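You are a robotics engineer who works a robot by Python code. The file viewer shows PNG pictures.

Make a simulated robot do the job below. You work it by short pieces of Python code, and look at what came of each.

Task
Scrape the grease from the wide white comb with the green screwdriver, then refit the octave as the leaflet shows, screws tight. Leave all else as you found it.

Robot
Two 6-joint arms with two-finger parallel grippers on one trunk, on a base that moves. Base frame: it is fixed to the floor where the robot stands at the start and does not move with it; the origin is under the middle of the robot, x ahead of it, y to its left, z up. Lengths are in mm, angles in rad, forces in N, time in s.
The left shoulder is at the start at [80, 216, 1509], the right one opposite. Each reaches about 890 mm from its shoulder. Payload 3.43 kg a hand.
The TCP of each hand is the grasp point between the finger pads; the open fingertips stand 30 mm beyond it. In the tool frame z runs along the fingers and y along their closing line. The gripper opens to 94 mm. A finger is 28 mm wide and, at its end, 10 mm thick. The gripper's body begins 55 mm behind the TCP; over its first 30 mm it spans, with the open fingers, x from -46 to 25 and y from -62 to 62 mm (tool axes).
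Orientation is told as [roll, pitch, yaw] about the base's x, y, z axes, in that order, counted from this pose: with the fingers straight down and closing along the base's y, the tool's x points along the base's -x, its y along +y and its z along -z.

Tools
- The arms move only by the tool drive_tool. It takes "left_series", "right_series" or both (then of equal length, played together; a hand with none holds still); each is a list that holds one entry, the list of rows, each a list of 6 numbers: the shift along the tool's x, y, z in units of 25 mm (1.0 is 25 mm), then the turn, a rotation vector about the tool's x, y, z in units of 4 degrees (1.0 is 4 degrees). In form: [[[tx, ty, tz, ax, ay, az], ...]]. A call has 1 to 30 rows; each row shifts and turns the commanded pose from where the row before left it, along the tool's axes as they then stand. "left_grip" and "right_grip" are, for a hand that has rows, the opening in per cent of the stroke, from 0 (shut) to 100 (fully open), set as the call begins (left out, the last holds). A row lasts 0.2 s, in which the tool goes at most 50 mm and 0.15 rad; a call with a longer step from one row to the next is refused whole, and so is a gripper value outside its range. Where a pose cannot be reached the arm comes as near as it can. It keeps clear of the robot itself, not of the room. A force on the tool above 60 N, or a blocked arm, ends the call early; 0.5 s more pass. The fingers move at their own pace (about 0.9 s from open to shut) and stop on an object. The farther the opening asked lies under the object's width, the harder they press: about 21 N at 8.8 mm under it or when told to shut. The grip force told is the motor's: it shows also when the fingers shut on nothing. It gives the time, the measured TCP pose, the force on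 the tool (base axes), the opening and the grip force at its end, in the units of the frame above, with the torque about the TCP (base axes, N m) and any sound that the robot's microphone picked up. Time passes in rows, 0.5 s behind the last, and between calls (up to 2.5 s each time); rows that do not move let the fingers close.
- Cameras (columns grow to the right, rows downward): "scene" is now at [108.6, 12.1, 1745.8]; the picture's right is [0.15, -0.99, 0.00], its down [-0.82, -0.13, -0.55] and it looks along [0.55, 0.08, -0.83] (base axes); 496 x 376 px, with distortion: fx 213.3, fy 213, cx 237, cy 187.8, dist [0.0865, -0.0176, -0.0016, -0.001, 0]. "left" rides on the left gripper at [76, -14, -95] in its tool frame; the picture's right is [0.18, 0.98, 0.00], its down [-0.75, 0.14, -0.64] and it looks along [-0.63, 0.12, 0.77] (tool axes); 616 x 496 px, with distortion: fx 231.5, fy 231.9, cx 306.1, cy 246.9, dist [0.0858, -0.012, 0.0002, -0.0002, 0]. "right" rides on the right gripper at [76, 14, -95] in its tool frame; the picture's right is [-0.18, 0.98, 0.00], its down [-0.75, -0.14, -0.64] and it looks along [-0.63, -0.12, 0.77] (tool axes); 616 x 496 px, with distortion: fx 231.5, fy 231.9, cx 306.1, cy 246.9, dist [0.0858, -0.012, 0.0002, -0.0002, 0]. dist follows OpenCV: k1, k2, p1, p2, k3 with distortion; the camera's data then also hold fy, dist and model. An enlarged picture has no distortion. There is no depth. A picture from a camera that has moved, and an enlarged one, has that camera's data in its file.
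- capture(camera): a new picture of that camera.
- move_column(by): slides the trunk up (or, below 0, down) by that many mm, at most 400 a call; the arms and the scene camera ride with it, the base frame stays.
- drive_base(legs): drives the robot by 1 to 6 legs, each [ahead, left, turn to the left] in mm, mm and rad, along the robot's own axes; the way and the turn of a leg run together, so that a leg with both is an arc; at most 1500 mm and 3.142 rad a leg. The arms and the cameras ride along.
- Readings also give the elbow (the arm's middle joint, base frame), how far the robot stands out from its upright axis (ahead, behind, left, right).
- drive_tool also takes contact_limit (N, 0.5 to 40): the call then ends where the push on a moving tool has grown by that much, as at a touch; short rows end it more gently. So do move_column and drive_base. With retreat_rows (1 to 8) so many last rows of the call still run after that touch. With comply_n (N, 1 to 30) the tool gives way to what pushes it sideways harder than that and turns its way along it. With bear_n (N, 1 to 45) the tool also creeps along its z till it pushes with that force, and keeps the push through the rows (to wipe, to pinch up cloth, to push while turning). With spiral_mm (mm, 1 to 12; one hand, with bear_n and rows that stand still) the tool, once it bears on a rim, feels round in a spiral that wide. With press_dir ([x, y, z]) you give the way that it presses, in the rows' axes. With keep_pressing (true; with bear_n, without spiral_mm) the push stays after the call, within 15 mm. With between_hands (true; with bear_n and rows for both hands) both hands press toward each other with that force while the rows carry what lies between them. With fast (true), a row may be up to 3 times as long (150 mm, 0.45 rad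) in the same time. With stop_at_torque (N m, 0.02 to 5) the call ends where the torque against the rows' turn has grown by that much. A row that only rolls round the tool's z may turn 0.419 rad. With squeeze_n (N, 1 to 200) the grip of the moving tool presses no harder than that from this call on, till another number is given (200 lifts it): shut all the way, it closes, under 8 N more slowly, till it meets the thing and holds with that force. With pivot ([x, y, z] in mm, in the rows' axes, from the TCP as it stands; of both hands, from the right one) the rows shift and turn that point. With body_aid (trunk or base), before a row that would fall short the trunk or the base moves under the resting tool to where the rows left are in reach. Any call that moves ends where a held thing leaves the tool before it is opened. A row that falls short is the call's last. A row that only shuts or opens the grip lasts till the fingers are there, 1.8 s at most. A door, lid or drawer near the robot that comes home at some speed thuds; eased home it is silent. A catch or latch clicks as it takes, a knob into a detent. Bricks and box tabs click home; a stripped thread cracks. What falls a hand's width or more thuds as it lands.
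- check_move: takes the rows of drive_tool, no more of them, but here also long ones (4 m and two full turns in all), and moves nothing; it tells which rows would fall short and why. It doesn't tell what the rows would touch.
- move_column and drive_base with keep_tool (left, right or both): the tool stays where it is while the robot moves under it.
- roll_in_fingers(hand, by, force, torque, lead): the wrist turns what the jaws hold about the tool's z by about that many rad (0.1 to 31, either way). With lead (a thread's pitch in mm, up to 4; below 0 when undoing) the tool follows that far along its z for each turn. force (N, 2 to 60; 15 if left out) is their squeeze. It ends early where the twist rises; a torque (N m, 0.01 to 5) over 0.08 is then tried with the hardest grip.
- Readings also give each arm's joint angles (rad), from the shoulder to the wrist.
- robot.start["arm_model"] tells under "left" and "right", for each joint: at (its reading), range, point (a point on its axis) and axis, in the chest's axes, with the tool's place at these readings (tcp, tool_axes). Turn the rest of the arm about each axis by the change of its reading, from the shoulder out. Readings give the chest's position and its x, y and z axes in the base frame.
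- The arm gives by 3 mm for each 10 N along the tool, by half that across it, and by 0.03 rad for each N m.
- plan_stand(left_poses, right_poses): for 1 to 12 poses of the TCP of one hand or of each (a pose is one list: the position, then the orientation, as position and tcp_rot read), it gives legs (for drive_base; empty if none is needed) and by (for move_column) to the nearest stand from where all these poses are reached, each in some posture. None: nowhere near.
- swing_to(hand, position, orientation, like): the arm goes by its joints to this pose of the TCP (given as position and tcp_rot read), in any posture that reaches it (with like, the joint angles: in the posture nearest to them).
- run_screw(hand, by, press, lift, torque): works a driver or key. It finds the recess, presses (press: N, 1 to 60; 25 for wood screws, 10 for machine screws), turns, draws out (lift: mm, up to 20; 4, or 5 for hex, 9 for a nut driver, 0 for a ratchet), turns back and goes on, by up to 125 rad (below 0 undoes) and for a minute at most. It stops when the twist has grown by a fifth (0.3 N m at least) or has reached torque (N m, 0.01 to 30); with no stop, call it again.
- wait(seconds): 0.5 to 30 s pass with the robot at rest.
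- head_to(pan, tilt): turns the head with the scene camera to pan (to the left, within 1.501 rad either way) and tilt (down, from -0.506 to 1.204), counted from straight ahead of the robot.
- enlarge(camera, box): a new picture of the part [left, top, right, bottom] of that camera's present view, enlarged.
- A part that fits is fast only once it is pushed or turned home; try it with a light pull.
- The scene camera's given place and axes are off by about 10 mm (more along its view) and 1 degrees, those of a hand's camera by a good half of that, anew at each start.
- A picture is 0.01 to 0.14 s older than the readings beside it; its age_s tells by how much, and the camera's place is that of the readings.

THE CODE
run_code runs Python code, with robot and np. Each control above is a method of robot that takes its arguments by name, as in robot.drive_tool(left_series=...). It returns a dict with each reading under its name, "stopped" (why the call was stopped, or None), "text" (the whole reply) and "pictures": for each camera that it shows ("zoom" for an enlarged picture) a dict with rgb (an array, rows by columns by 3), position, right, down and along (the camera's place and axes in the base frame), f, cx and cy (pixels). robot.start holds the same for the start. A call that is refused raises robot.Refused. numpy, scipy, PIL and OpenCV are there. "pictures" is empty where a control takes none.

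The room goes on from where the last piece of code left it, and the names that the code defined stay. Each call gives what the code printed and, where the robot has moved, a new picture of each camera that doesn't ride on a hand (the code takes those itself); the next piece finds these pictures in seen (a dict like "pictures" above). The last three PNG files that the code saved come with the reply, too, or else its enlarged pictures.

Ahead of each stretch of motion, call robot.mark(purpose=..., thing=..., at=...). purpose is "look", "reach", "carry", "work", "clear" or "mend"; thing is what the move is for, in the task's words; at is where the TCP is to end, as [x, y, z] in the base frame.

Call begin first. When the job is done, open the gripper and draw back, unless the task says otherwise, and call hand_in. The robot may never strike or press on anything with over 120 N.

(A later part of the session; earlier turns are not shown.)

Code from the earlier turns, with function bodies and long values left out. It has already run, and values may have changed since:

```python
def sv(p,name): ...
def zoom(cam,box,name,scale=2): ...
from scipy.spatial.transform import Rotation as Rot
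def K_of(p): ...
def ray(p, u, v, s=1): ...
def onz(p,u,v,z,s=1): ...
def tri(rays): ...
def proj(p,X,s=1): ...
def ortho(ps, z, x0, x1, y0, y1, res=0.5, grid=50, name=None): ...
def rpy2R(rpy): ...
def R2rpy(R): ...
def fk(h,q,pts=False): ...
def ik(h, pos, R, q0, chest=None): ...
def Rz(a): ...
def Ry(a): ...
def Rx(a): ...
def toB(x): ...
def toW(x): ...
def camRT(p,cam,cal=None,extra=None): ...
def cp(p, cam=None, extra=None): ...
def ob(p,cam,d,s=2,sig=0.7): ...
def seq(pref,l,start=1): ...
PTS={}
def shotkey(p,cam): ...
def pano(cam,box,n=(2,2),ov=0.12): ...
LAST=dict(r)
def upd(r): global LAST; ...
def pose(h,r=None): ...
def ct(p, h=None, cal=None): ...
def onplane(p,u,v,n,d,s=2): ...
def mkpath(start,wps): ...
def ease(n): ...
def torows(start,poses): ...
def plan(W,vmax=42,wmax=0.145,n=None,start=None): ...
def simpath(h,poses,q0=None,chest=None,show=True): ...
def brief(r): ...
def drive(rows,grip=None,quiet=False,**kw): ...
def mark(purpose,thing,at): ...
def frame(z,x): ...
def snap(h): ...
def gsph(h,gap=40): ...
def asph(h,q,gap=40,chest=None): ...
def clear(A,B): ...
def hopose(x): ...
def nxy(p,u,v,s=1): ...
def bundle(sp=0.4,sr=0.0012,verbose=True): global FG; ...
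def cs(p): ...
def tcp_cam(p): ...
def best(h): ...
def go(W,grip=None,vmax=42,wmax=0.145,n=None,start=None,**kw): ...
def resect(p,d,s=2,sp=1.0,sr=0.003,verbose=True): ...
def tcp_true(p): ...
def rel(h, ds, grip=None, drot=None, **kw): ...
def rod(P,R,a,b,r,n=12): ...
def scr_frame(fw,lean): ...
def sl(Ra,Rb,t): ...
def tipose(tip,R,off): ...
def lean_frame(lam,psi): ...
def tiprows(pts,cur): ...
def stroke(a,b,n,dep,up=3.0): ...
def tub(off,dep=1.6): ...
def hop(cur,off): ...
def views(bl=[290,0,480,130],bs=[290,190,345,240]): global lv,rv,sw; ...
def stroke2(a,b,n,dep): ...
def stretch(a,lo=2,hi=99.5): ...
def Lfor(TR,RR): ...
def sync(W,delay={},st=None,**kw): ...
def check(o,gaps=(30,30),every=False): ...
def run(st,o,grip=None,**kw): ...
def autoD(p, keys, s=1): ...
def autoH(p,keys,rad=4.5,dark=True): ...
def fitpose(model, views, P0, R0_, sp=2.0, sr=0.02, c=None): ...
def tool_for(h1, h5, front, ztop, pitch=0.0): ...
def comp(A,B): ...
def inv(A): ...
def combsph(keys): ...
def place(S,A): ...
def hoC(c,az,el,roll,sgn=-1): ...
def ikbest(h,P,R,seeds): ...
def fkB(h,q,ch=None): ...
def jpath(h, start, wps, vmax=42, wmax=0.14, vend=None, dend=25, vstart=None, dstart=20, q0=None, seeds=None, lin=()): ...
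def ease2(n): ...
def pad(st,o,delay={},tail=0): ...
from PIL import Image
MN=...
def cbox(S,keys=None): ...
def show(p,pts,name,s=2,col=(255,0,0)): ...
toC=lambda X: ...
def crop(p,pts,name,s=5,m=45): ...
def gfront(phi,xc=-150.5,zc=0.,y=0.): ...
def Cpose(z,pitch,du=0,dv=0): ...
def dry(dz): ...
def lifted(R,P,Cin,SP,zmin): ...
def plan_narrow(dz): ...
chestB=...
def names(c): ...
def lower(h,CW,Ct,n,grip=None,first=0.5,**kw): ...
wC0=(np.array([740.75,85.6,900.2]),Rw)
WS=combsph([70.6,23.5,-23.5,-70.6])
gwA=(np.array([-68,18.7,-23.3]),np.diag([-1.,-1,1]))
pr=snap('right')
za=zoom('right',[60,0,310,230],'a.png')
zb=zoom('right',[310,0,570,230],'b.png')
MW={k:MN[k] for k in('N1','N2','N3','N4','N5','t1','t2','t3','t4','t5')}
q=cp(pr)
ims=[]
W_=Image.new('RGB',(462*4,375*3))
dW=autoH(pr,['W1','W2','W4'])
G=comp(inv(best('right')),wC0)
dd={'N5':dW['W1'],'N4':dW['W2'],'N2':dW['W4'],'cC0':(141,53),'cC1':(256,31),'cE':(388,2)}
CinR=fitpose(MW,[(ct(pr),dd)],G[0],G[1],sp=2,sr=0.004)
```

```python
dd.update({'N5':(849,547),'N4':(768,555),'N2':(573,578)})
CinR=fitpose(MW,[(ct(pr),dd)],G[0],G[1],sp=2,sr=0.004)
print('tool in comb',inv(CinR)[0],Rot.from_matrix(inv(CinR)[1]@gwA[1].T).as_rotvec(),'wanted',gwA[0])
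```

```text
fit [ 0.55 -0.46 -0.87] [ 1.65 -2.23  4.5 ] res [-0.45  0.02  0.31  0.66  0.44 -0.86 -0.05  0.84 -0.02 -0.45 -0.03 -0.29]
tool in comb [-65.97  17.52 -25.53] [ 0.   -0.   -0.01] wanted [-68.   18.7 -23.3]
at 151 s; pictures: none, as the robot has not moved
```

```python
r=rel('right',[[1.2,0,-2.0],[0,0,0],[0,0,0]],grip=0)
pr=snap('right'); Image.fromarray(pr['rgb']).resize((1232,992),Image.LANCZOS).save('r.png')
st={h:best(h) for h in('left','right')}
CinR=comp(inv(st['right']),wC0)
HOw=(np.array([735,195,1190.]),np.stack([[0,0,1],[1,0,0],[0,1,0.]],1))
Rho=comp(HOw,inv(CinR))
gwB=(np.array([-129,23.55,8.3-5.5+30]),np.diag([-1.,1,-1])@Ry(0.0))
Lho=comp(HOw,gwB); Lpre=(Lho[0]+[0,45,0],Lho[1]); print(Rho,Lho)
Pa,Ra=st['right']
oR=jpath('right',st['right'],[(Pa+[0,0,45],Ra),lifted(sl(Ra,Rho[1],0.45),Pa*0.6+Rho[0]*0.4,CinR,WS,960),Rho],vstart=14,dstart=15,lin=(0,))
oL=jpath('left',st['left'],[Lpre])
o=pad(st,{'right':oR,'left':oL},delay={'left':max(0,len(oR)-len(oL))},tail=2)
QL,QR=check(o,(34,12))
for A,ql,qr in zip(o['right'],QL,QR):
    S=place(WS,comp(A,CinR)); print(np.round(A[0]),cbox(S),round(clear(S,asph('left',ql,34))),cbox(asph('right',qr,12))[0],cbox(asph('left',ql,34))[0],end=' ; ')
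```

```text
t=151.3 stopped=None
 L P=[ 765.9  371.5 1064.2] z=[-0.002, -0.927, -0.375] x=[0.003, 0.375, -0.927] gap=29.8 gf=0.0 F=[-0.2 -0.2 -0.2] M=[ 0.02 -0.04  0.01]
 R P=[761.8  19.  923.4] z=[-0.0, 0.001, -1.0] x=[0.002, -1.0, -0.001] gap=11.8 gf=20.9 F=[0.9 0.4 0.2] M=[0. 0. 0.]
 right joints allow a turn about the tool's z of: [4.363, -1.571]
  at [760.42  19.82 923.17]
right mount by reading [ 75.11  16.1  -94.58] by joints [ 76.04  13.61 -94.15] rot [ 1.32 -0.05  1.5 ] [-0.1  -0.42  0.44]
(array([ 754.67,  172.03, 1124.22]), array([[ 0., -1., -0.],
       [ 0., -0.,  1.],
       [-1., -0.,  0.]])) (array([ 758.55,  227.8 , 1061.  ]), array([[ 0.,  1.,  0.],
       [ 0.,  0., -1.],
       [-1.,  0.,  0.]]))
left rows 17 worst 0.0 max dq 0.12 end [ 0.19  0.15  0.    1.23  1.53 -1.76 -1.76] | min [ 0.19  0.15  0.    1.23  1.18 -1.95 -1.76] max [ 0.39  0.2   0.    1.42  1.53 -1.76 -1.67]
right rows 17 worst 0.0 max dq 0.14 end [ 0.01  0.09  0.    1.52  1.57 -1.58 -1.54] | min [-0.13  0.09  0.    1.52  0.   -1.82 -1.54] max [ 0.06  0.11  0.    1.75  1.57 -1.58 -1.43]
clear [273, 273, 273, 274, 275, 268, 250, 229, 209, 191, 178, 150, 109, 72, 58, 58, 58]
[760.  20. 931.] (0, 'mat') 287 8 110 ; [760.  20. 955.] (12, 'chassis') 276 33 110 ; [761.  25. 984.] (23, 'posts') 257 61 110 ; [761.  34. 996.] (29, 'bk') 239 69 110 ; [ 761.   44. 1008.] (41, 'bk') 223 69 110 ; [ 761.   55. 1021.] (52, 'bk') 208 68 110 ; [ 760.   67. 1037.] (60, 'mat') 195 71 110 ; [ 757.   84. 1053.] (64, 'bk') 181 75 110 ; [ 754.  102. 1069.] (55, 'bk') 169 84 110 ; [ 751.  119. 1083.] (40, 'bk') 163 98 110 ; [ 749.  133. 1095.] (35, 'bk') 159 113 110 ; [ 749.  146. 1106.] (42, 'bk') 139 126 101 ; [ 750.  157. 1116.] (52, 'bk') 98 108 84 ; [ 753.  167. 1122.] (62, 'bk') 56 90 68 ; [ 755.  172.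 1124.] (66, 'bk') 36 80 61 ; [ 755.  172. 1124.] (66, 'bk') 36 80 61 ; [ 755.  172. 1124.] (66, 'bk') 36 80 61 ;
at 151 s; pictures: scene, r.png
```

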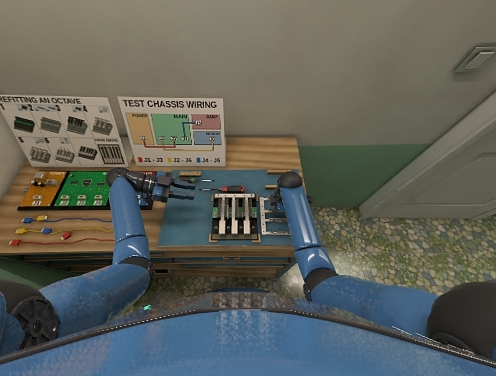

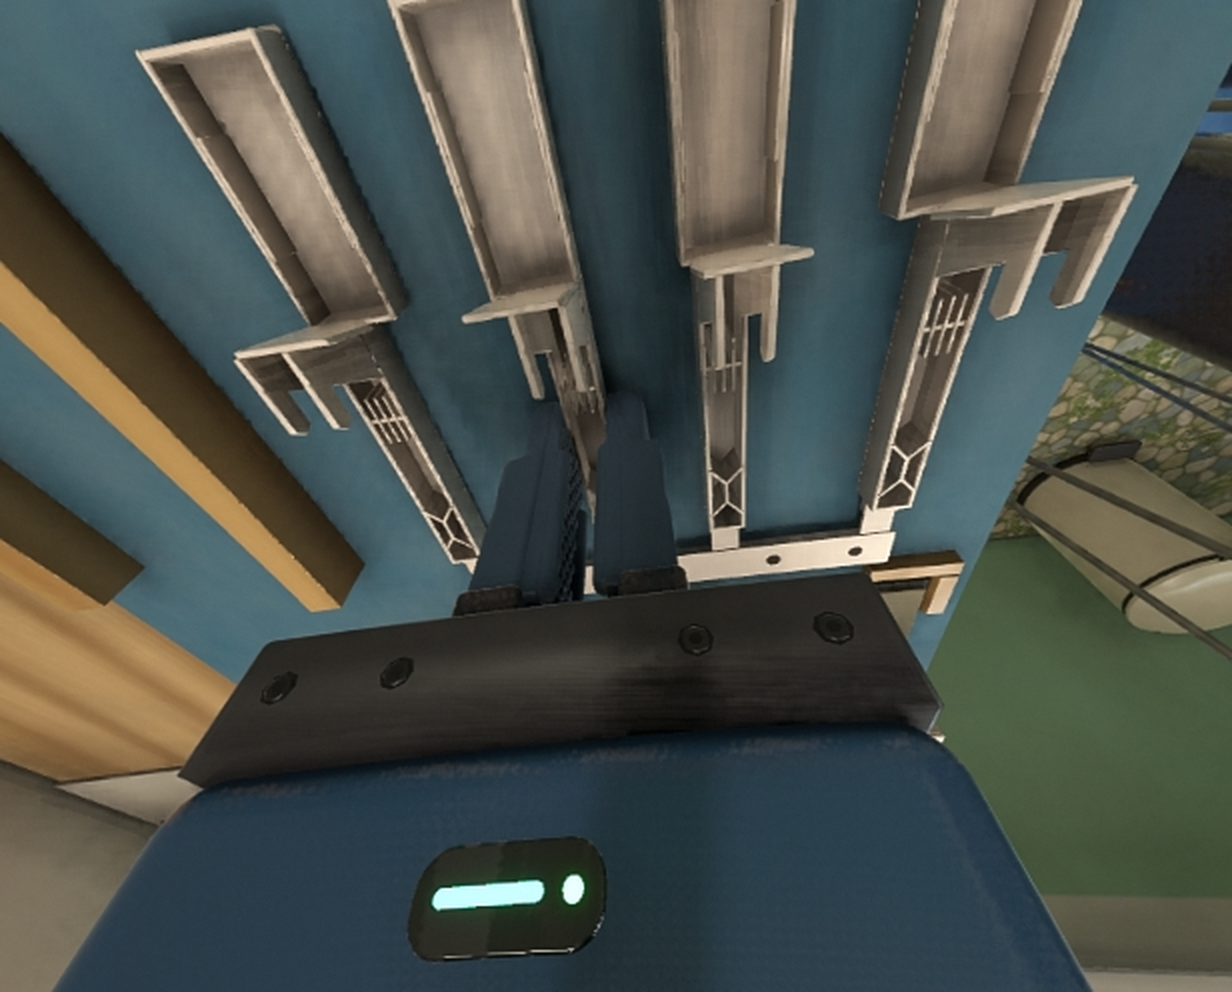

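```python
dd={'N5':(855,551),'N4':(773,559),'cC0':(135,51),'cC1':(251,28),'cE':(389,1)}
CinR=fitpose(MW,[(ct(pr),dd)],CinR[0],CinR[1],sp=2,sr=0.004); print(inv(CinR)[0])
mark('carry','wide white comb',Rho[0]); r=run(st,o,grip={'left':34})
pl=snap('left'); pr=snap('right')
Image.fromarray(pr['rgb']).resize((1232,992),Image.LANCZOS).save('r.png')
zl=zoom('left',[150,60,470,310],'l.png'); zl['cam']='left'
zs=zoom('scene',[180,150,300,240],'s.png'); zs['cam']='scene'
```

```text
fit [-0.29 -0.87 -0.16] [1.29 2.66 3.49] res [-0.97  0.11 -0.24  0.86 -0.9   1.8   2.35  0.98 -0.93 -3.04]
[-66.11  18.71 -22.89]
t=154.8 stopped=None
 L P=[ 758.7  271.  1060. ] z=[-0.002, -1.0, -0.005] x=[0.006, 0.005, -1.0] gap=33.6 gf=0.1 F=[ 0.2 -0.4 -0.3] M=[-0.01 -0.02 -0.02]
 R P=[ 755.7  169.2 1123.9] z=[-0.0, 1.0, -0.006] x=[0.002, -0.006, -1.0] gap=11.8 gf=20.7 F=[ 0.2 -0.3 -0.2] M=[ 0.01 -0.02 -0.02]
 left joints allow a turn about the tool's z of: [1.222, -4.712] / right joints allow a turn about the tool's z of: [4.538, -1.396]
  at right [ 754.71  170.06 1123.55] err [ 0.04 -1.97 -0.66] [-0.004, 0.001, -0.001]
  at left [ 758.23  270.83 1060.43] err [-0.32 -1.97 -0.57] [0.006, -0.005, -0.001]
left mount by reading [ 75.63 -15.17 -94.63] by joints [ 76.8  -13.24 -94.9 ] rot [1.09 2.29 0.8 ] [ 1.68  1.81 -0.43]
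right mount by reading [ 77.09  15.88 -93.32] by joints [ 77.48  13.69 -95.18] rot [-2.5  -1.51  1.01] [-1.51 -0.97 -0.38]
at 155 s; pictures: scene, r.png, l.png, s.png
```

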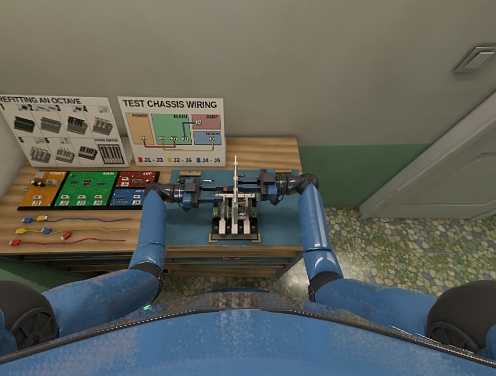

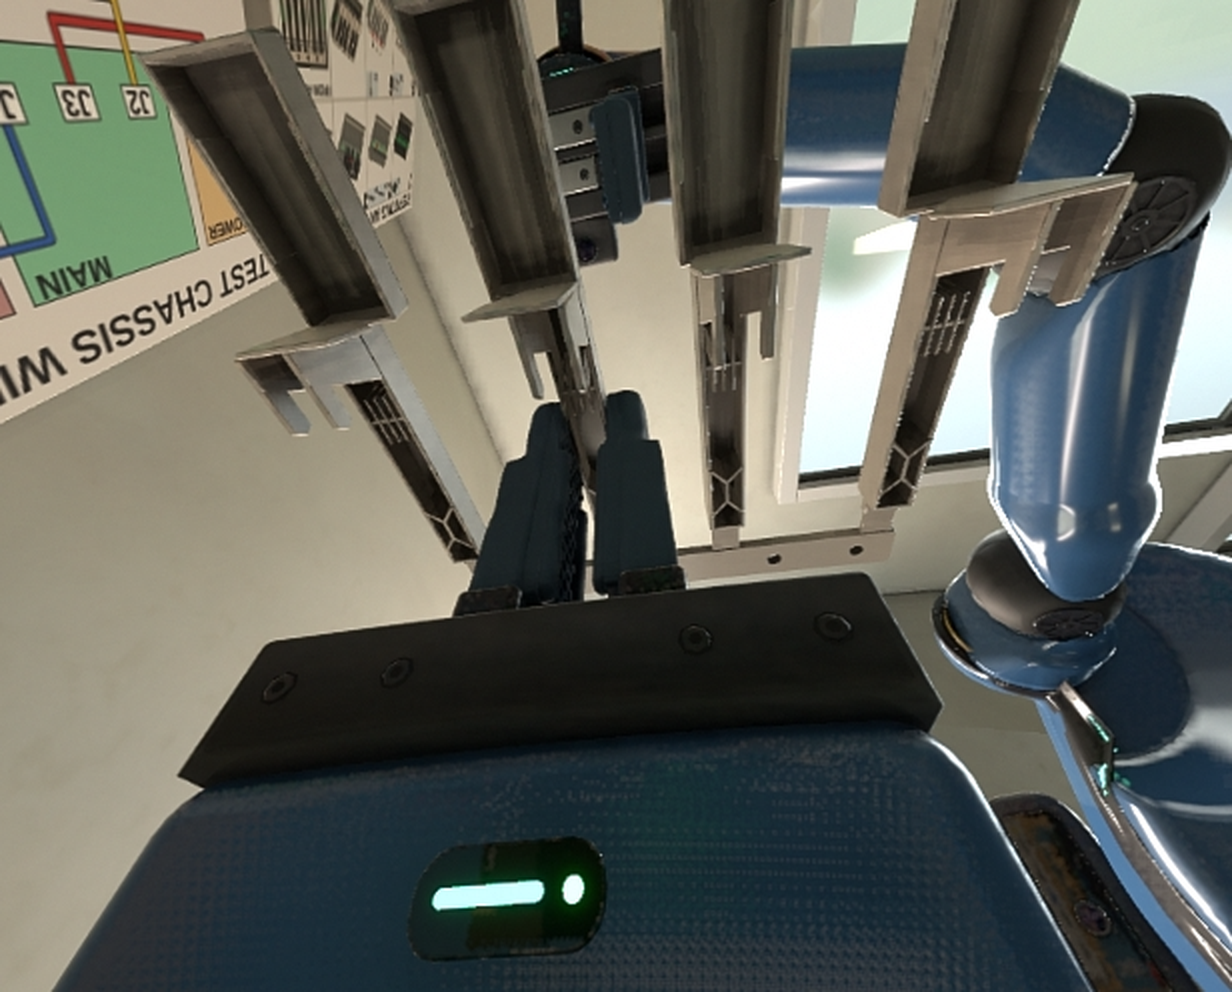

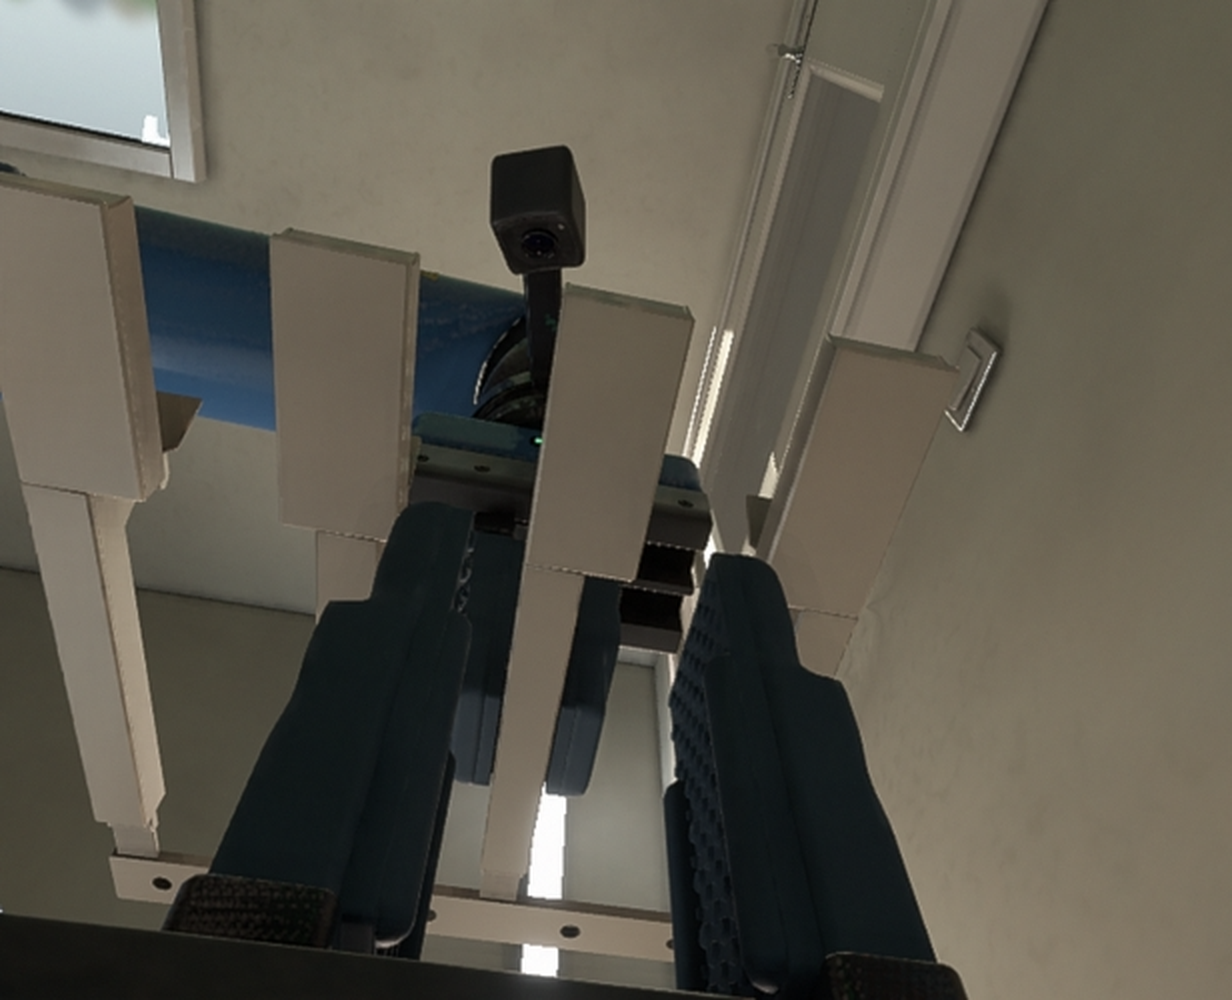

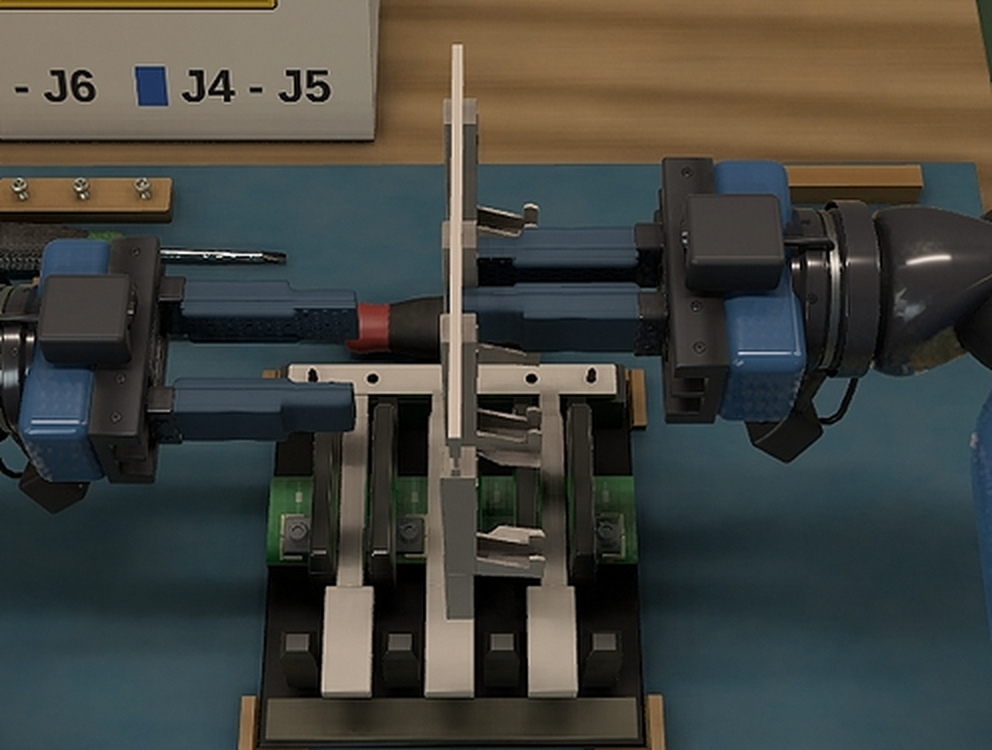

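```python
for k in('t1','t2','t3','t4','t5'): MW[k]=np.array([0,MN[k][1],3.6])
dL={'Gf0':(270,237),'Gf1':(405,265),'Gr0':(281,522),'Gr1':(392,541),'Ef0':(565,295),'Ef1':(693,322),'Er0':(525,565),'Er1':(636,582),'Cf0':(838,349),'Cf1':(957,373),'Cr1':(858,617),'Bf1':(104,208),'Br1':(140,501),'Br0':(21,483),'t5':(161,883),'t2':(570,931)}
BL=best('left'); G=comp(inv(BL),comp(best('right'),CinR))
CinL=fitpose(MW,[(ct(zl),dL)],G[0],G[1],sp=2,sr=0.008)
for A in (G,CinL): print('head top mid',A[0]+A[1]@[-129,23.55,8.3],Rot.from_matrix(A[1]@gwB[1]).as_rotvec())
q=cp(zs)
print('scene: key top v',onplane(q,445,120,np.array([0,0,1172.]),np.array([0,0,1.]),2) if False else onz(q,444,102,1170,2),'finger tip v',onz(q,355,386,1074,2),onz(q,357,294,1074,2), BL[0])
```

```text
fit [ 0.2   0.51 -0.58] [-0.72 -3.09  4.51] res [-1.03  0.01  3.32 -0.23 -1.54  2.14  2.67  2.08 -1.98 -0.27  0.45 -1.16
 -1.49 -0.37 -2.1   0.23 -1.46 -0.49  1.18 -0.45 -0.63  1.14  0.35 -2.28
  2.73  1.52 -0.99  0.01  0.41 -0.61 -0.19 -0.67]
head top mid [-0.45  1.18 70.02] [ 0.   -0.01 -0.01]
head top mid [-0.36  1.73 69.44] [ 0.   -0.02 -0.  ]
scene: key top v [ 812.91  201.55 1170.  ] finger tip v [ 738.49  239.49 1074.  ] [ 783.04  240.26 1074.  ] [ 758.23  270.83 1060.43]
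at 155 s; pictures: none, as the robot has not moved
```

```python
gwB=(np.array([-129.5,23.55,8.3-5.4+30]),Ry(-0.02)@np.diag([-1.,1,-1]))
Cw=comp(BL,CinL); tgt=comp(Cw,gwB); print(tgt[0],tgt[1][:,2])
mark('reach','wide white comb',tgt[0])
st={'left':BL}; o=pad(st,{'left':jpath('left',BL,[(tgt[0]-tgt[1][:,2]*20,tgt[1]),tgt],vmax=22,vend=7,dend=12,lin=(0,1))},tail=2)
r=run(st,o)
zl=zoom('left',[200,110,420,310],'l.png'); zl['cam']='left'
zs=zoom('scene',[215,175,255,205],'s.png'); zs['cam']='scene'
```

```text
[ 759.95  225.98 1059.6 ] [-0.   -1.    0.03]
t=156.3 stopped=None
 L P=[ 761.3  226.9 1060.2] z=[0.002, -0.999, 0.033] x=[-0.003, -0.033, -0.999] gap=33.6 gf=0.1 F=[-0.3 -0.2 -0.4] M=[-0.02  0.01 -0.02]
 R P=[ 755.8  168.9 1123.9] z=[-0.0, 1.0, -0.007] x=[0.002, -0.007, -1.0] gap=11.8 gf=20.7 F=[ 0.1 -1.2 -0.7] M=[ 0.03 -0.05  0.04]
 left joints allow a turn about the tool's z of: [1.222, -4.712]
  at left [ 761.32  226.69 1061.33] err [1.37 0.71 1.73] [-0.005, 0.004, 0.002]
at 156 s; pictures: scene, l.png, s.png
```

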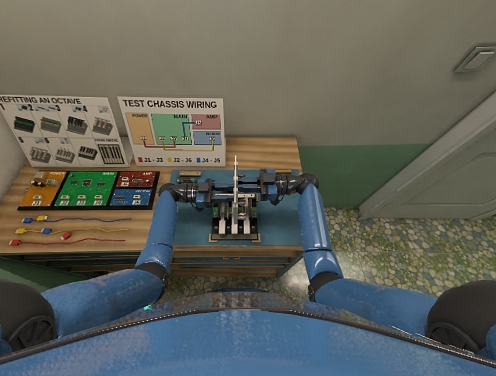

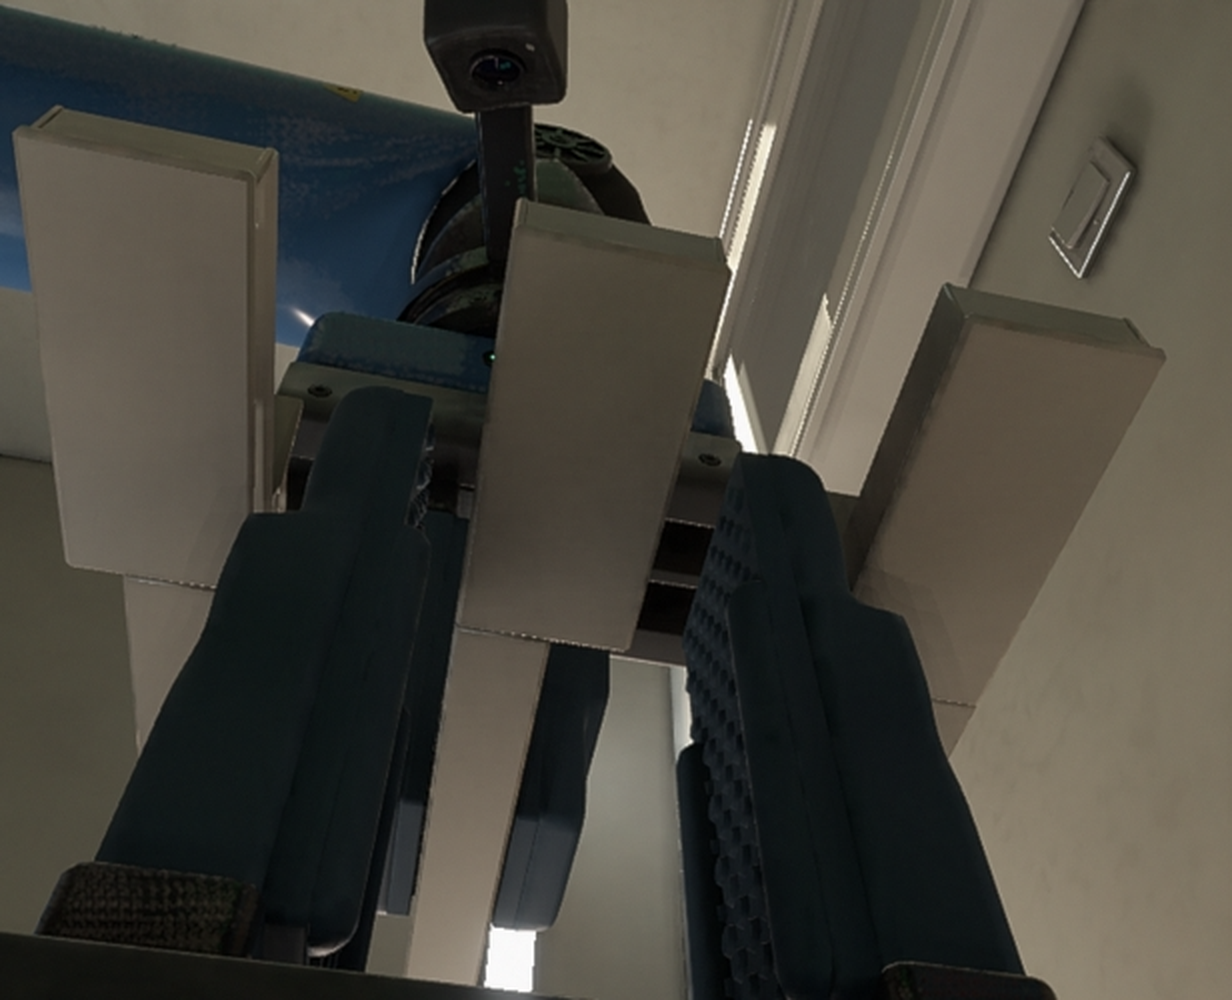

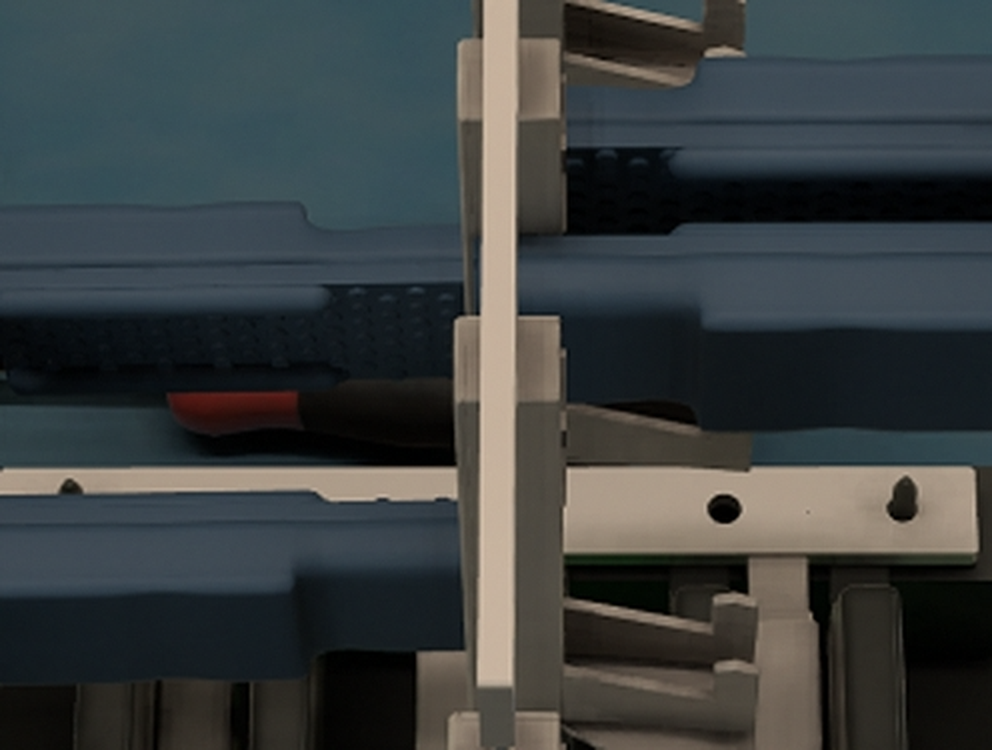

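```python
dL={'Gf0':(12,135),'Gf1':(254,185),'Gr0':(66,564),'Ef0':(513,231),'Ef1':(729,276),'Er0':(457,626),'Er1':(630,652),'Cf0':(968,321),'Cf1':(1166,360),'Cr1':(977,708)}
BL=best('left'); G=comp(inv(BL),Cw)
MW2=dict(MW)
CinL=fitpose(MW,[(ct(zl),dL)],G[0],G[1],sp=2,sr=0.006)
for A in (G,CinL): print('head top mid',A[0]+A[1]@[-129.5,23.55,8.3],Rot.from_matrix(A[1]@gwB[1]).as_rotvec())
q=ct(zl); n_=CinL[1][:,2]; p_=CinL[0]+CinL[1]@[-129.5,23.55,8.3]; iA=inv(CinL)
for k,uv in dL.items():
    o_,w_=ray(q,*uv,2); X=o_+w_*((p_-o_)@n_)/(w_@n_); print(k,iA[0]+iA[1]@X,X)
print('finger tip corners',[ (ray(q,*uv,2)[0]+ray(q,*uv,2)[1]*(13.5-ray(q,*uv,2)[0][0])/ray(q,*uv,2)[1][0]).round(1) for uv in((431,397),(742,453))])
```

```text
fit [-1.3   0.89 -0.01] [-4.36  7.65 -0.56] res [ 0.47  0.05  0.14 -1.63  0.7   1.41 -0.44  0.76  1.44 -0.53 -0.99  0.28
 -0.94  0.71 -0.88 -0.11  0.32 -0.12 -0.22 -0.5 ]
head top mid [ 2.36 -1.42 25.24] [0. 0. 0.]
head top mid [ 1.07 -0.52 25.33] [-0.    0.01  0.  ]
Gf0 [-163.79  -34.73    8.3 ] [ 35.57 -58.67  24.34]
Gf1 [-163.52  -12.47    8.3 ] [ 35.21 -36.42  24.31]
Gr0 [-113.85  -34.76    8.3 ] [-14.35 -58.89  25.95]
Ef0 [-163.95   12.51    8.3 ] [ 35.54 -11.44  24.25]
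Ef1 [-163.66   34.42    8.3 ] [35.16 10.48 24.21]
Er0 [-113.62   12.66    8.3 ] [-14.76 -11.47  25.87]
Er1 [-113.75   34.82    8.3 ] [-14.72  10.68  25.82]
Cf0 [-163.81   59.72    8.3 ] [35.22 35.77 24.16]
Cf1 [-163.77   81.7     8.3 ] [35.09 57.76 24.12]
Cr1 [-113.36   81.86    8.3 ] [-15.29  57.73  25.74]
finger tip corners [array([ 13.5, -18. ,  30.2]), array([13.5, 18.2, 29.6])]
at 156 s; pictures: none, as the robot has not moved
```

```python
R_=pose('left')[1]
r=rel('left',[R_@[0,-0.5,1.2],[0,0,0],[0,0,0]],grip=0)
zl=zoom('left',[200,110,420,310],'l.png'); zl['cam']='left'
pr=snap('right'); Image.fromarray(pr['rgb']).resize((1232,992),Image.LANCZOS).save('r.png')
```

```text
t=157.0 stopped=None
 L P=[ 759.1  224.6 1061.3] z=[0.002, -0.999, 0.033] x=[-0.003, -0.033, -0.999] gap=22.0 gf=20.8 F=[0.7 0.1 0.9] M=[ 0.01 -0.05  0.03]
 R P=[ 755.7  169.  1123.9] z=[-0.001, 1.0, -0.006] x=[0.001, -0.006, -1.0] gap=11.8 gf=20.5 F=[ 0.5  0.5 -0.2] M=[-0.   -0.02 -0.01]
 left joints allow a turn about the tool's z of: [1.222, -4.712]
  at [ 759.65  225.51 1060.92]
right mount by reading [ 77.12  15.77 -93.53] by joints [ 77.92  13.81 -95.42] rot [-1.6  -1.92  0.3 ] [-1.05 -2.16  1.63]
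at 157 s; pictures: scene, l.png, r.png
```

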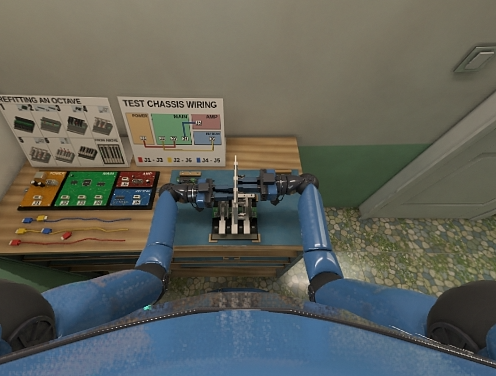

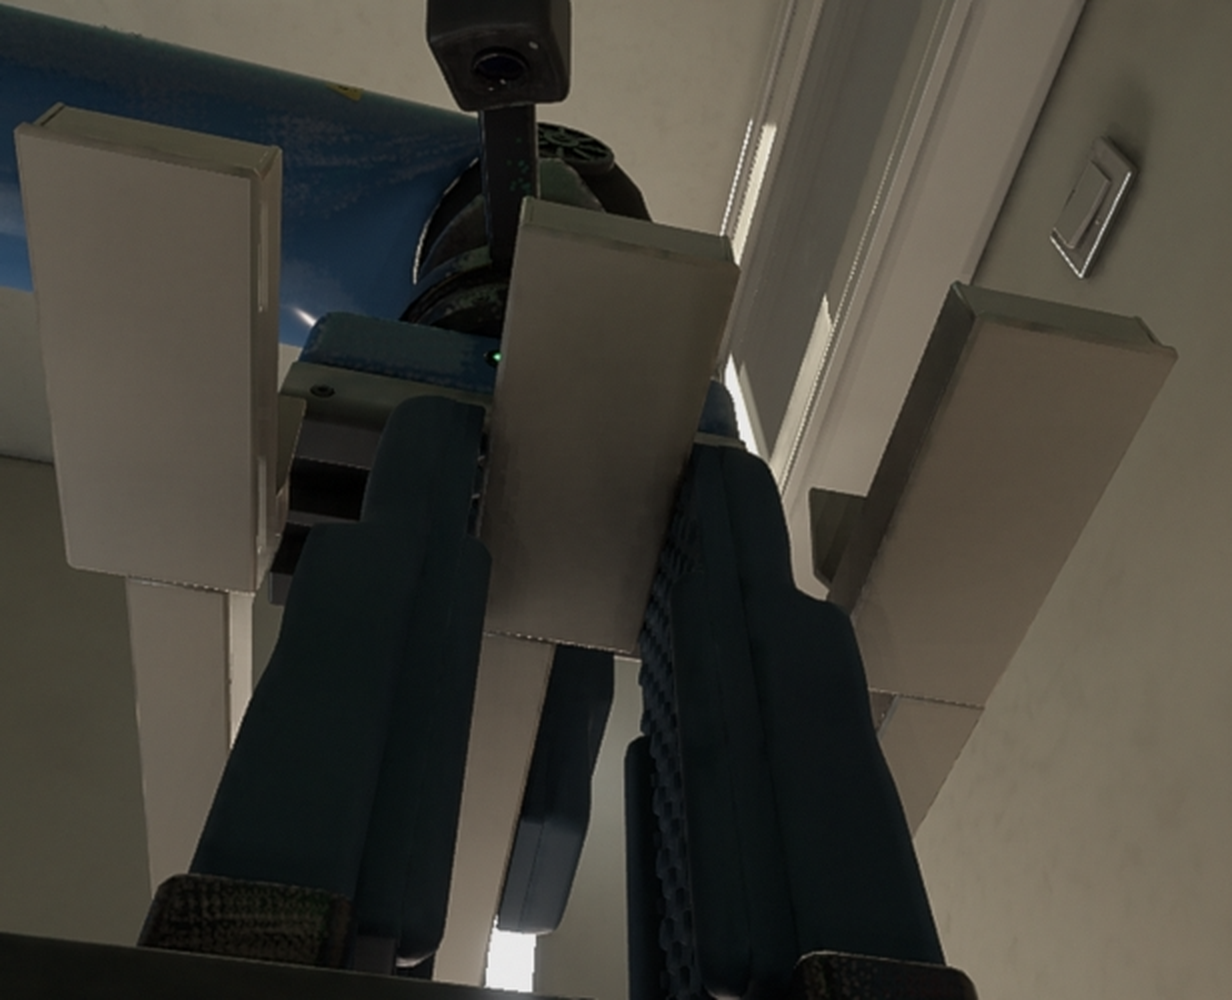

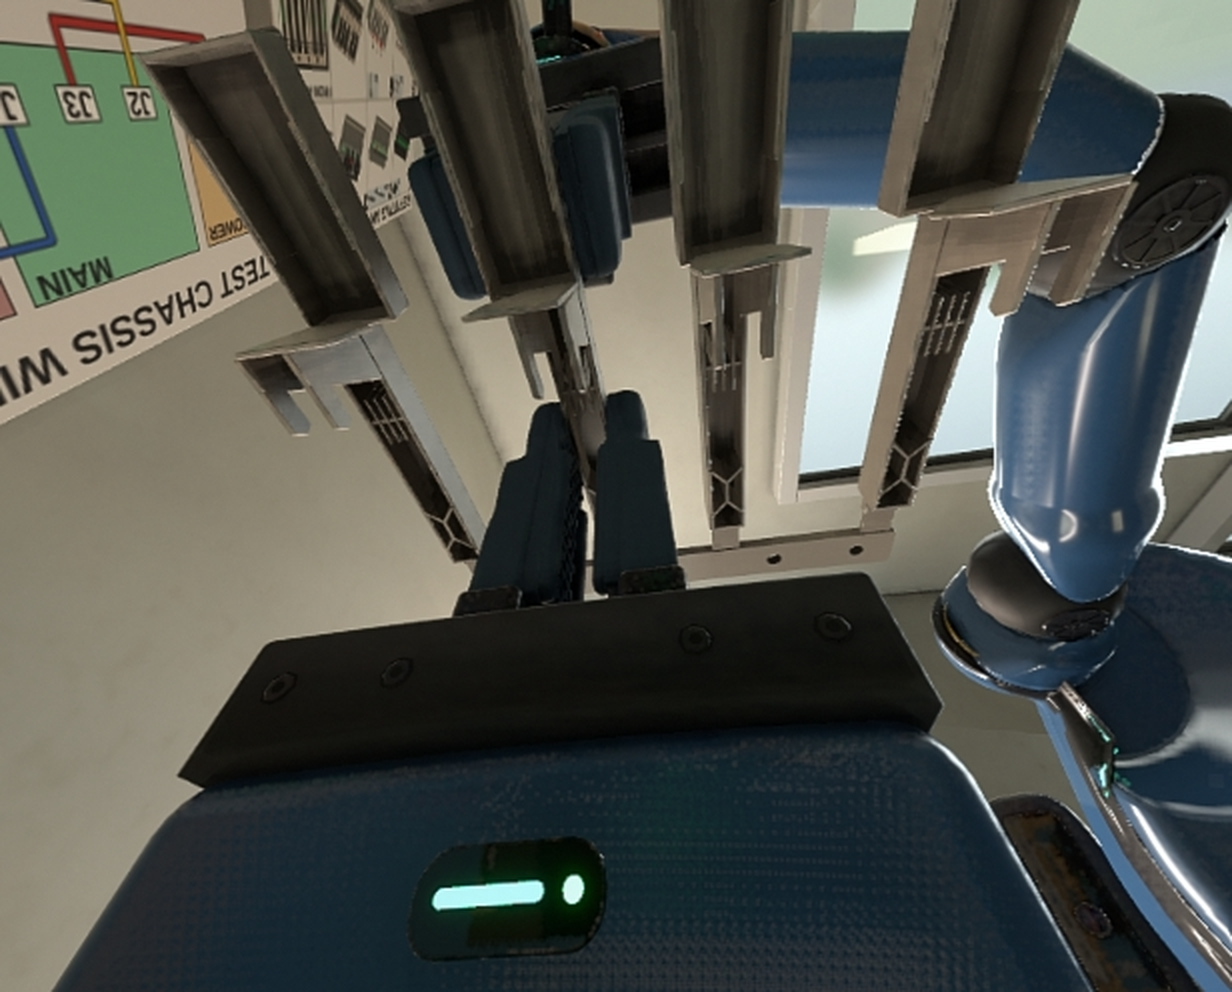

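```python
dL={'Gf0':(15,131),'Gf1':(257,181),'Gr0':(69,565),'Gr1':(256,591),'Ef0':(519,228),'Ef1':(738,272),'Er1':(636,653),'Cf0':(976,319),'Cf1':(1178,358),'Cr1':(984,709)}
BL=best('left'); G=comp(inv(BL),Cw)
CinL=fitpose(MW,[(ct(zl),dL)],G[0],G[1],sp=2,sr=0.006)
print('head top mid',CinL[0]+CinL[1]@[-129.5,23.55,8.3],Rot.from_matrix(CinL[1]@gwB[1]).as_rotvec())
gL=inv(CinL)
WS=np.vstack([combsph([70.6,23.5,-23.5,-70.6])+[0,0,-3,0]])
st={h:best(h) for h in('left','right')}; ch=chestB()
a_=np.radians(24); Rwait=(np.array([775,35,1068.]),frame([0,np.cos(a_),-np.sin(a_)],[0,0,-1]))
T1=comp(Cpose(994,0),gL); Pa,Ra=st['left']
qa=np.array(LAST['left_joint angles']); q1,e=ik('left',*T1,[-0.5,0.03,0,1.87,0,-1.93,0.5],ch); print(T1[0],q1,e)
oR=jpath('right',st['right'],[(st['right'][0]+[0,-48,0],st['right'][1]),Rwait],lin=(0,),vstart=18)
oL=jpath('left',st['left'],[(Pa*0.5+T1[0]*0.5+[0,0,8],fkB('left',(qa+q1)/2,ch)[1]),T1],wmax=0.13)
o=pad(st,{'left':oL,'right':oR},delay={'right':3,'left':6},tail=2)
QL,QR=check(o,(22,28))
for A,ql,qr in zip(o['left'],QL,QR):
    S=place(WS,comp(A,CinL)); print(np.round(A[0]),cbox(S)[0],round(clear(S,asph('right',qr,28))),cbox(asph('right',qr,28))[0],cbox(asph('left',ql,22))[0],end=' ; ')
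```

```text
fit [-0.15 -0.26  0.4 ] [-6.23  8.21 -0.6 ] res [ 0.06 -0.29  0.68 -1.65  0.27  0.28  0.54  2.09 -0.55  0.52  0.57  0.1
 -1.34  0.23 -0.14 -0.28 -0.27  0.    0.03 -0.56]
head top mid [ 1.75  0.   24.59] [-0.    0.01  0.  ]
[ 687.1   224.89 1026.93] [-0.51  0.03  0.    1.92 -0.01 -1.92  0.52] 3.964243434846867e-13
left rows 31 worst 0.0 max dq 0.12 end [-0.51  0.03  0.    1.92 -0.01 -1.92  0.52] | min [-0.51  0.03  0.    1.22 -0.01 -1.97 -1.77] max [ 0.08  0.18  0.    1.92  1.59 -1.65  0.52]
right rows 31 worst 0.0 max dq 0.12 end [ 0.29  0.19  0.    1.47  1.16 -1.87 -1.61] | min [ 0.01  0.09  0.    1.47  1.16 -1.87 -1.61] max [ 0.29  0.19  0.    1.52  1.57 -1.59 -1.54]
clear [33, 33, 33, 36, 46, 70, 92, 107, 117, 121, 120, 121, 123, 127, 131, 135, 135, 134, 134, 134, 135, 131, 123, 117, 111, 108, 106, 106, 106, 106, 106]
[ 760.  226. 1061.] 65 -3 81 29 ; [ 760.  226. 1061.] 65 -3 81 29 ; [ 760.  226. 1061.] 65 -3 81 29 ; [ 760.  226. 1061.] 65 0 87 29 ; [ 760.  226. 1061.] 65 16 101 29 ; [ 760.  226. 1061.] 65 38 124 29 ; [ 758.  225. 1062.] 65 61 121 32 ; [ 755.  224. 1064.] 64 73 118 39 ; [ 750.  222. 1065.] 61 80 117 48 ; [ 744.  221. 1066.] 56 84 115 59 ; [ 738.  220. 1065.] 50 84 115 70 ; [ 733.  220. 1064.] 44 83 115 79 ; [ 728.  221. 1062.] 38 71 115 74 ; [ 725.  222. 1059.] 33 56 115 70 ; [ 722.  223. 1057.] 28 46 115 66 ; [ 721.  224. 1055.] 25 41 115 62 ; [ 722.  225. 1053.] 24 38 115 59 ; [ 724.  225. 1051.] 23 31 115 57 ; [ 725.  226. 1050.] 18 21 115 55 ; [ 725.  226. 1047.] 13 9 115 53 ; [ 723.  226. 1044.] 10 -3 115 51 ; [ 720.  225. 1041.] 6 6 115 48 ; [ 716.  225. 1038.] 4 10 115 46 ; [ 710.  224. 1035.] 3 25 115 43 ; [ 704.  224. 1032.] 3 41 115 41 ; [ 698.  224. 1030.] 4 58 115 40 ; [ 692.  224. 1028.] 5 69 115 41 ; [ 689.  225. 1027.] 7 75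 115 42 ; [ 687.  225. 1027.] 8 77 115 43 ; [ 687.  225. 1027.] 8 77 115 43 ; [ 687.  225. 1027.] 8 77 115 43 ;
at 157 s; pictures: none, as the robot has not moved
```

```python
Rwait=(np.array([775,22,1066.]),Rwait[1])
oR=jpath('right',st['right'],[(st['right'][0]+[0,-48,0],st['right'][1]),Rwait],lin=(0,),vstart=18)
W=[lifted(sl(sl(Ra,T1[1],t),fkB('left',qa*(1-t)+q1*t,ch)[1],0.25),Pa*(1-t)+T1[0]*t,CinL,WS,z) for t,z in((0.3,1000),(0.6,980),(0.85,971))]
oL=jpath('left',st['left'],W+[T1],wmax=0.13)
o=pad(st,{'left':oL,'right':oR},delay={'right':3,'left':6},tail=2)
QL,QR=check(o,(22,28))
for A,ql,qr in zip(o['left'],QL,QR):
    S=place(WS,comp(A,CinL)); print(np.round(A[0]),cbox(S)[0],round(clear(S,asph('right',qr,28))),cbox(asph('left',ql,22))[0],end=' ; ')
```

```text
left rows 28 worst 0.0 max dq 0.15 end [-0.51  0.03  0.    1.92 -0.01 -1.92  0.52] | min [-0.51 -0.1   0.    1.22 -0.01 -1.92 -1.77] max [ 0.08  0.15  0.    2.    1.59 -1.49  0.52]
right rows 28 worst 0.0 max dq 0.12 end [ 0.32  0.2   0.    1.44  1.15 -1.9  -1.63] | min [ 0.01  0.09  0.    1.44  1.15 -1.9  -1.63] max [ 0.32  0.2   0.    1.52  1.57 -1.59 -1.54]
clear [33, 33, 33, 36, 46, 71, 97, 115, 130, 137, 137, 137, 139, 139, 139, 139, 141, 145, 149, 150, 142, 136, 129, 123, 120, 118, 118, 118]
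[ 760.  226. 1061.] 65 -3 29 ; [ 760.  226. 1061.] 65 -3 29 ; [ 760.  226. 1061.] 65 -3 29 ; [ 760.  226. 1061.] 65 0 29 ; [ 760.  226. 1061.] 65 17 29 ; [ 760.  226. 1061.] 65 40 29 ; [ 759.  225. 1061.] 64 65 32 ; [ 756.  224. 1061.] 60 83 38 ; [ 752.  223. 1061.] 56 97 47 ; [ 747.  223. 1061.] 51 104 57 ; [ 743.  223. 1062.] 48 105 68 ; [ 739.  224. 1062.] 44 103 77 ; [ 737.  226. 1062.] 40 102 74 ; [ 733.  226. 1060.] 37 100 71 ; [ 728.  226. 1059.] 34 90 68 ; [ 724.  225. 1056.] 31 73 64 ; [ 719.  225. 1051.] 27 57 58 ; [ 715.  225. 1043.] 20 40 50 ; [ 710.  226. 1037.] 14 27 43 ; [ 706.  226. 1034.] 9 22 41 ; [ 702.  225. 1034.] 9 28 43 ; [ 698.  225. 1037.] 13 41 47 ; [ 694.  225. 1036.] 13 57 47 ; [ 691.  225. 1031.] 10 72 44 ; [ 688.  225. 1028.] 8 83 43 ; [ 687.  225. 1027.] 8 87 43 ; [ 687.  225. 1027.] 8 87 43 ; [ 687.  225. 1027.] 8 87 43 ;
at 157 s; pictures: none, as the robot has not moved
```

```python
mark('carry','wide white comb',T1[0]); r=run(st,o,grip={'right':28})
zl=zoom('left',[200,110,420,310],'l.png'); zl['cam']='left'
pr=snap('right'); print(proj(cp(pr),[PTS['PT1'],PTS['PT2'],[816,131,997],[816,272,997]]))
uv=proj(cp(pr),[PTS['PT1'],PTS['PT2'],[816,131,997],[816,272,997]]); c_=(uv.min(0)+uv.max(0))/2
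rbox=[int(c_[0]-88),int(c_[1]-75),int(c_[0]+88),int(c_[1]+68)]
zr=zoom('right',rbox,'r.png'); zr['cam']='right'
zs=zoom('scene',[211,179,259,199],'s.png'); zs['cam']='scene'
```

```text
t=163.2 stopped=None
 L P=[ 688.5  223.8 1026.5] z=[0.034, -0.001, -0.999] x=[-0.999, -0.004, -0.034] gap=21.8 gf=21.2 F=[ 0.4 -0.4  0.3] M=[ 0.05  0.06 -0.01]
 R P=[ 772.6   22.9 1066.4] z=[0.002, 0.916, -0.4] x=[-0.003, -0.4, -0.916] gap=27.7 gf=0.1 F=[-0.1 -0.2  0.4] M=[0.01 0.03 0.  ]
 left joints allow a turn about the tool's z of: [3.491, -2.443] / right joints allow a turn about the tool's z of: [4.538, -1.222]
  at left [ 687.36  224.05 1026.09] err [ 0.26 -0.83 -0.84] [0.002, -0.002, -0.002]
  at right [ 773.12   22.73 1065.56] err [-1.88  0.73 -0.44] [0.007, 0.002, -0.004]
right mount by reading [ 77.63  13.54 -94.49] by joints [ 77.37  13.05 -94.95] rot [-0.62 -0.7  -0.04] [-0.38 -0.61 -1.06]
[[271.93 118.99]
 [236.44  81.45]
 [251.57 148.84]
 [279.12 158.6 ]]
at 163 s; pictures: scene, l.png, r.png, s.png
```

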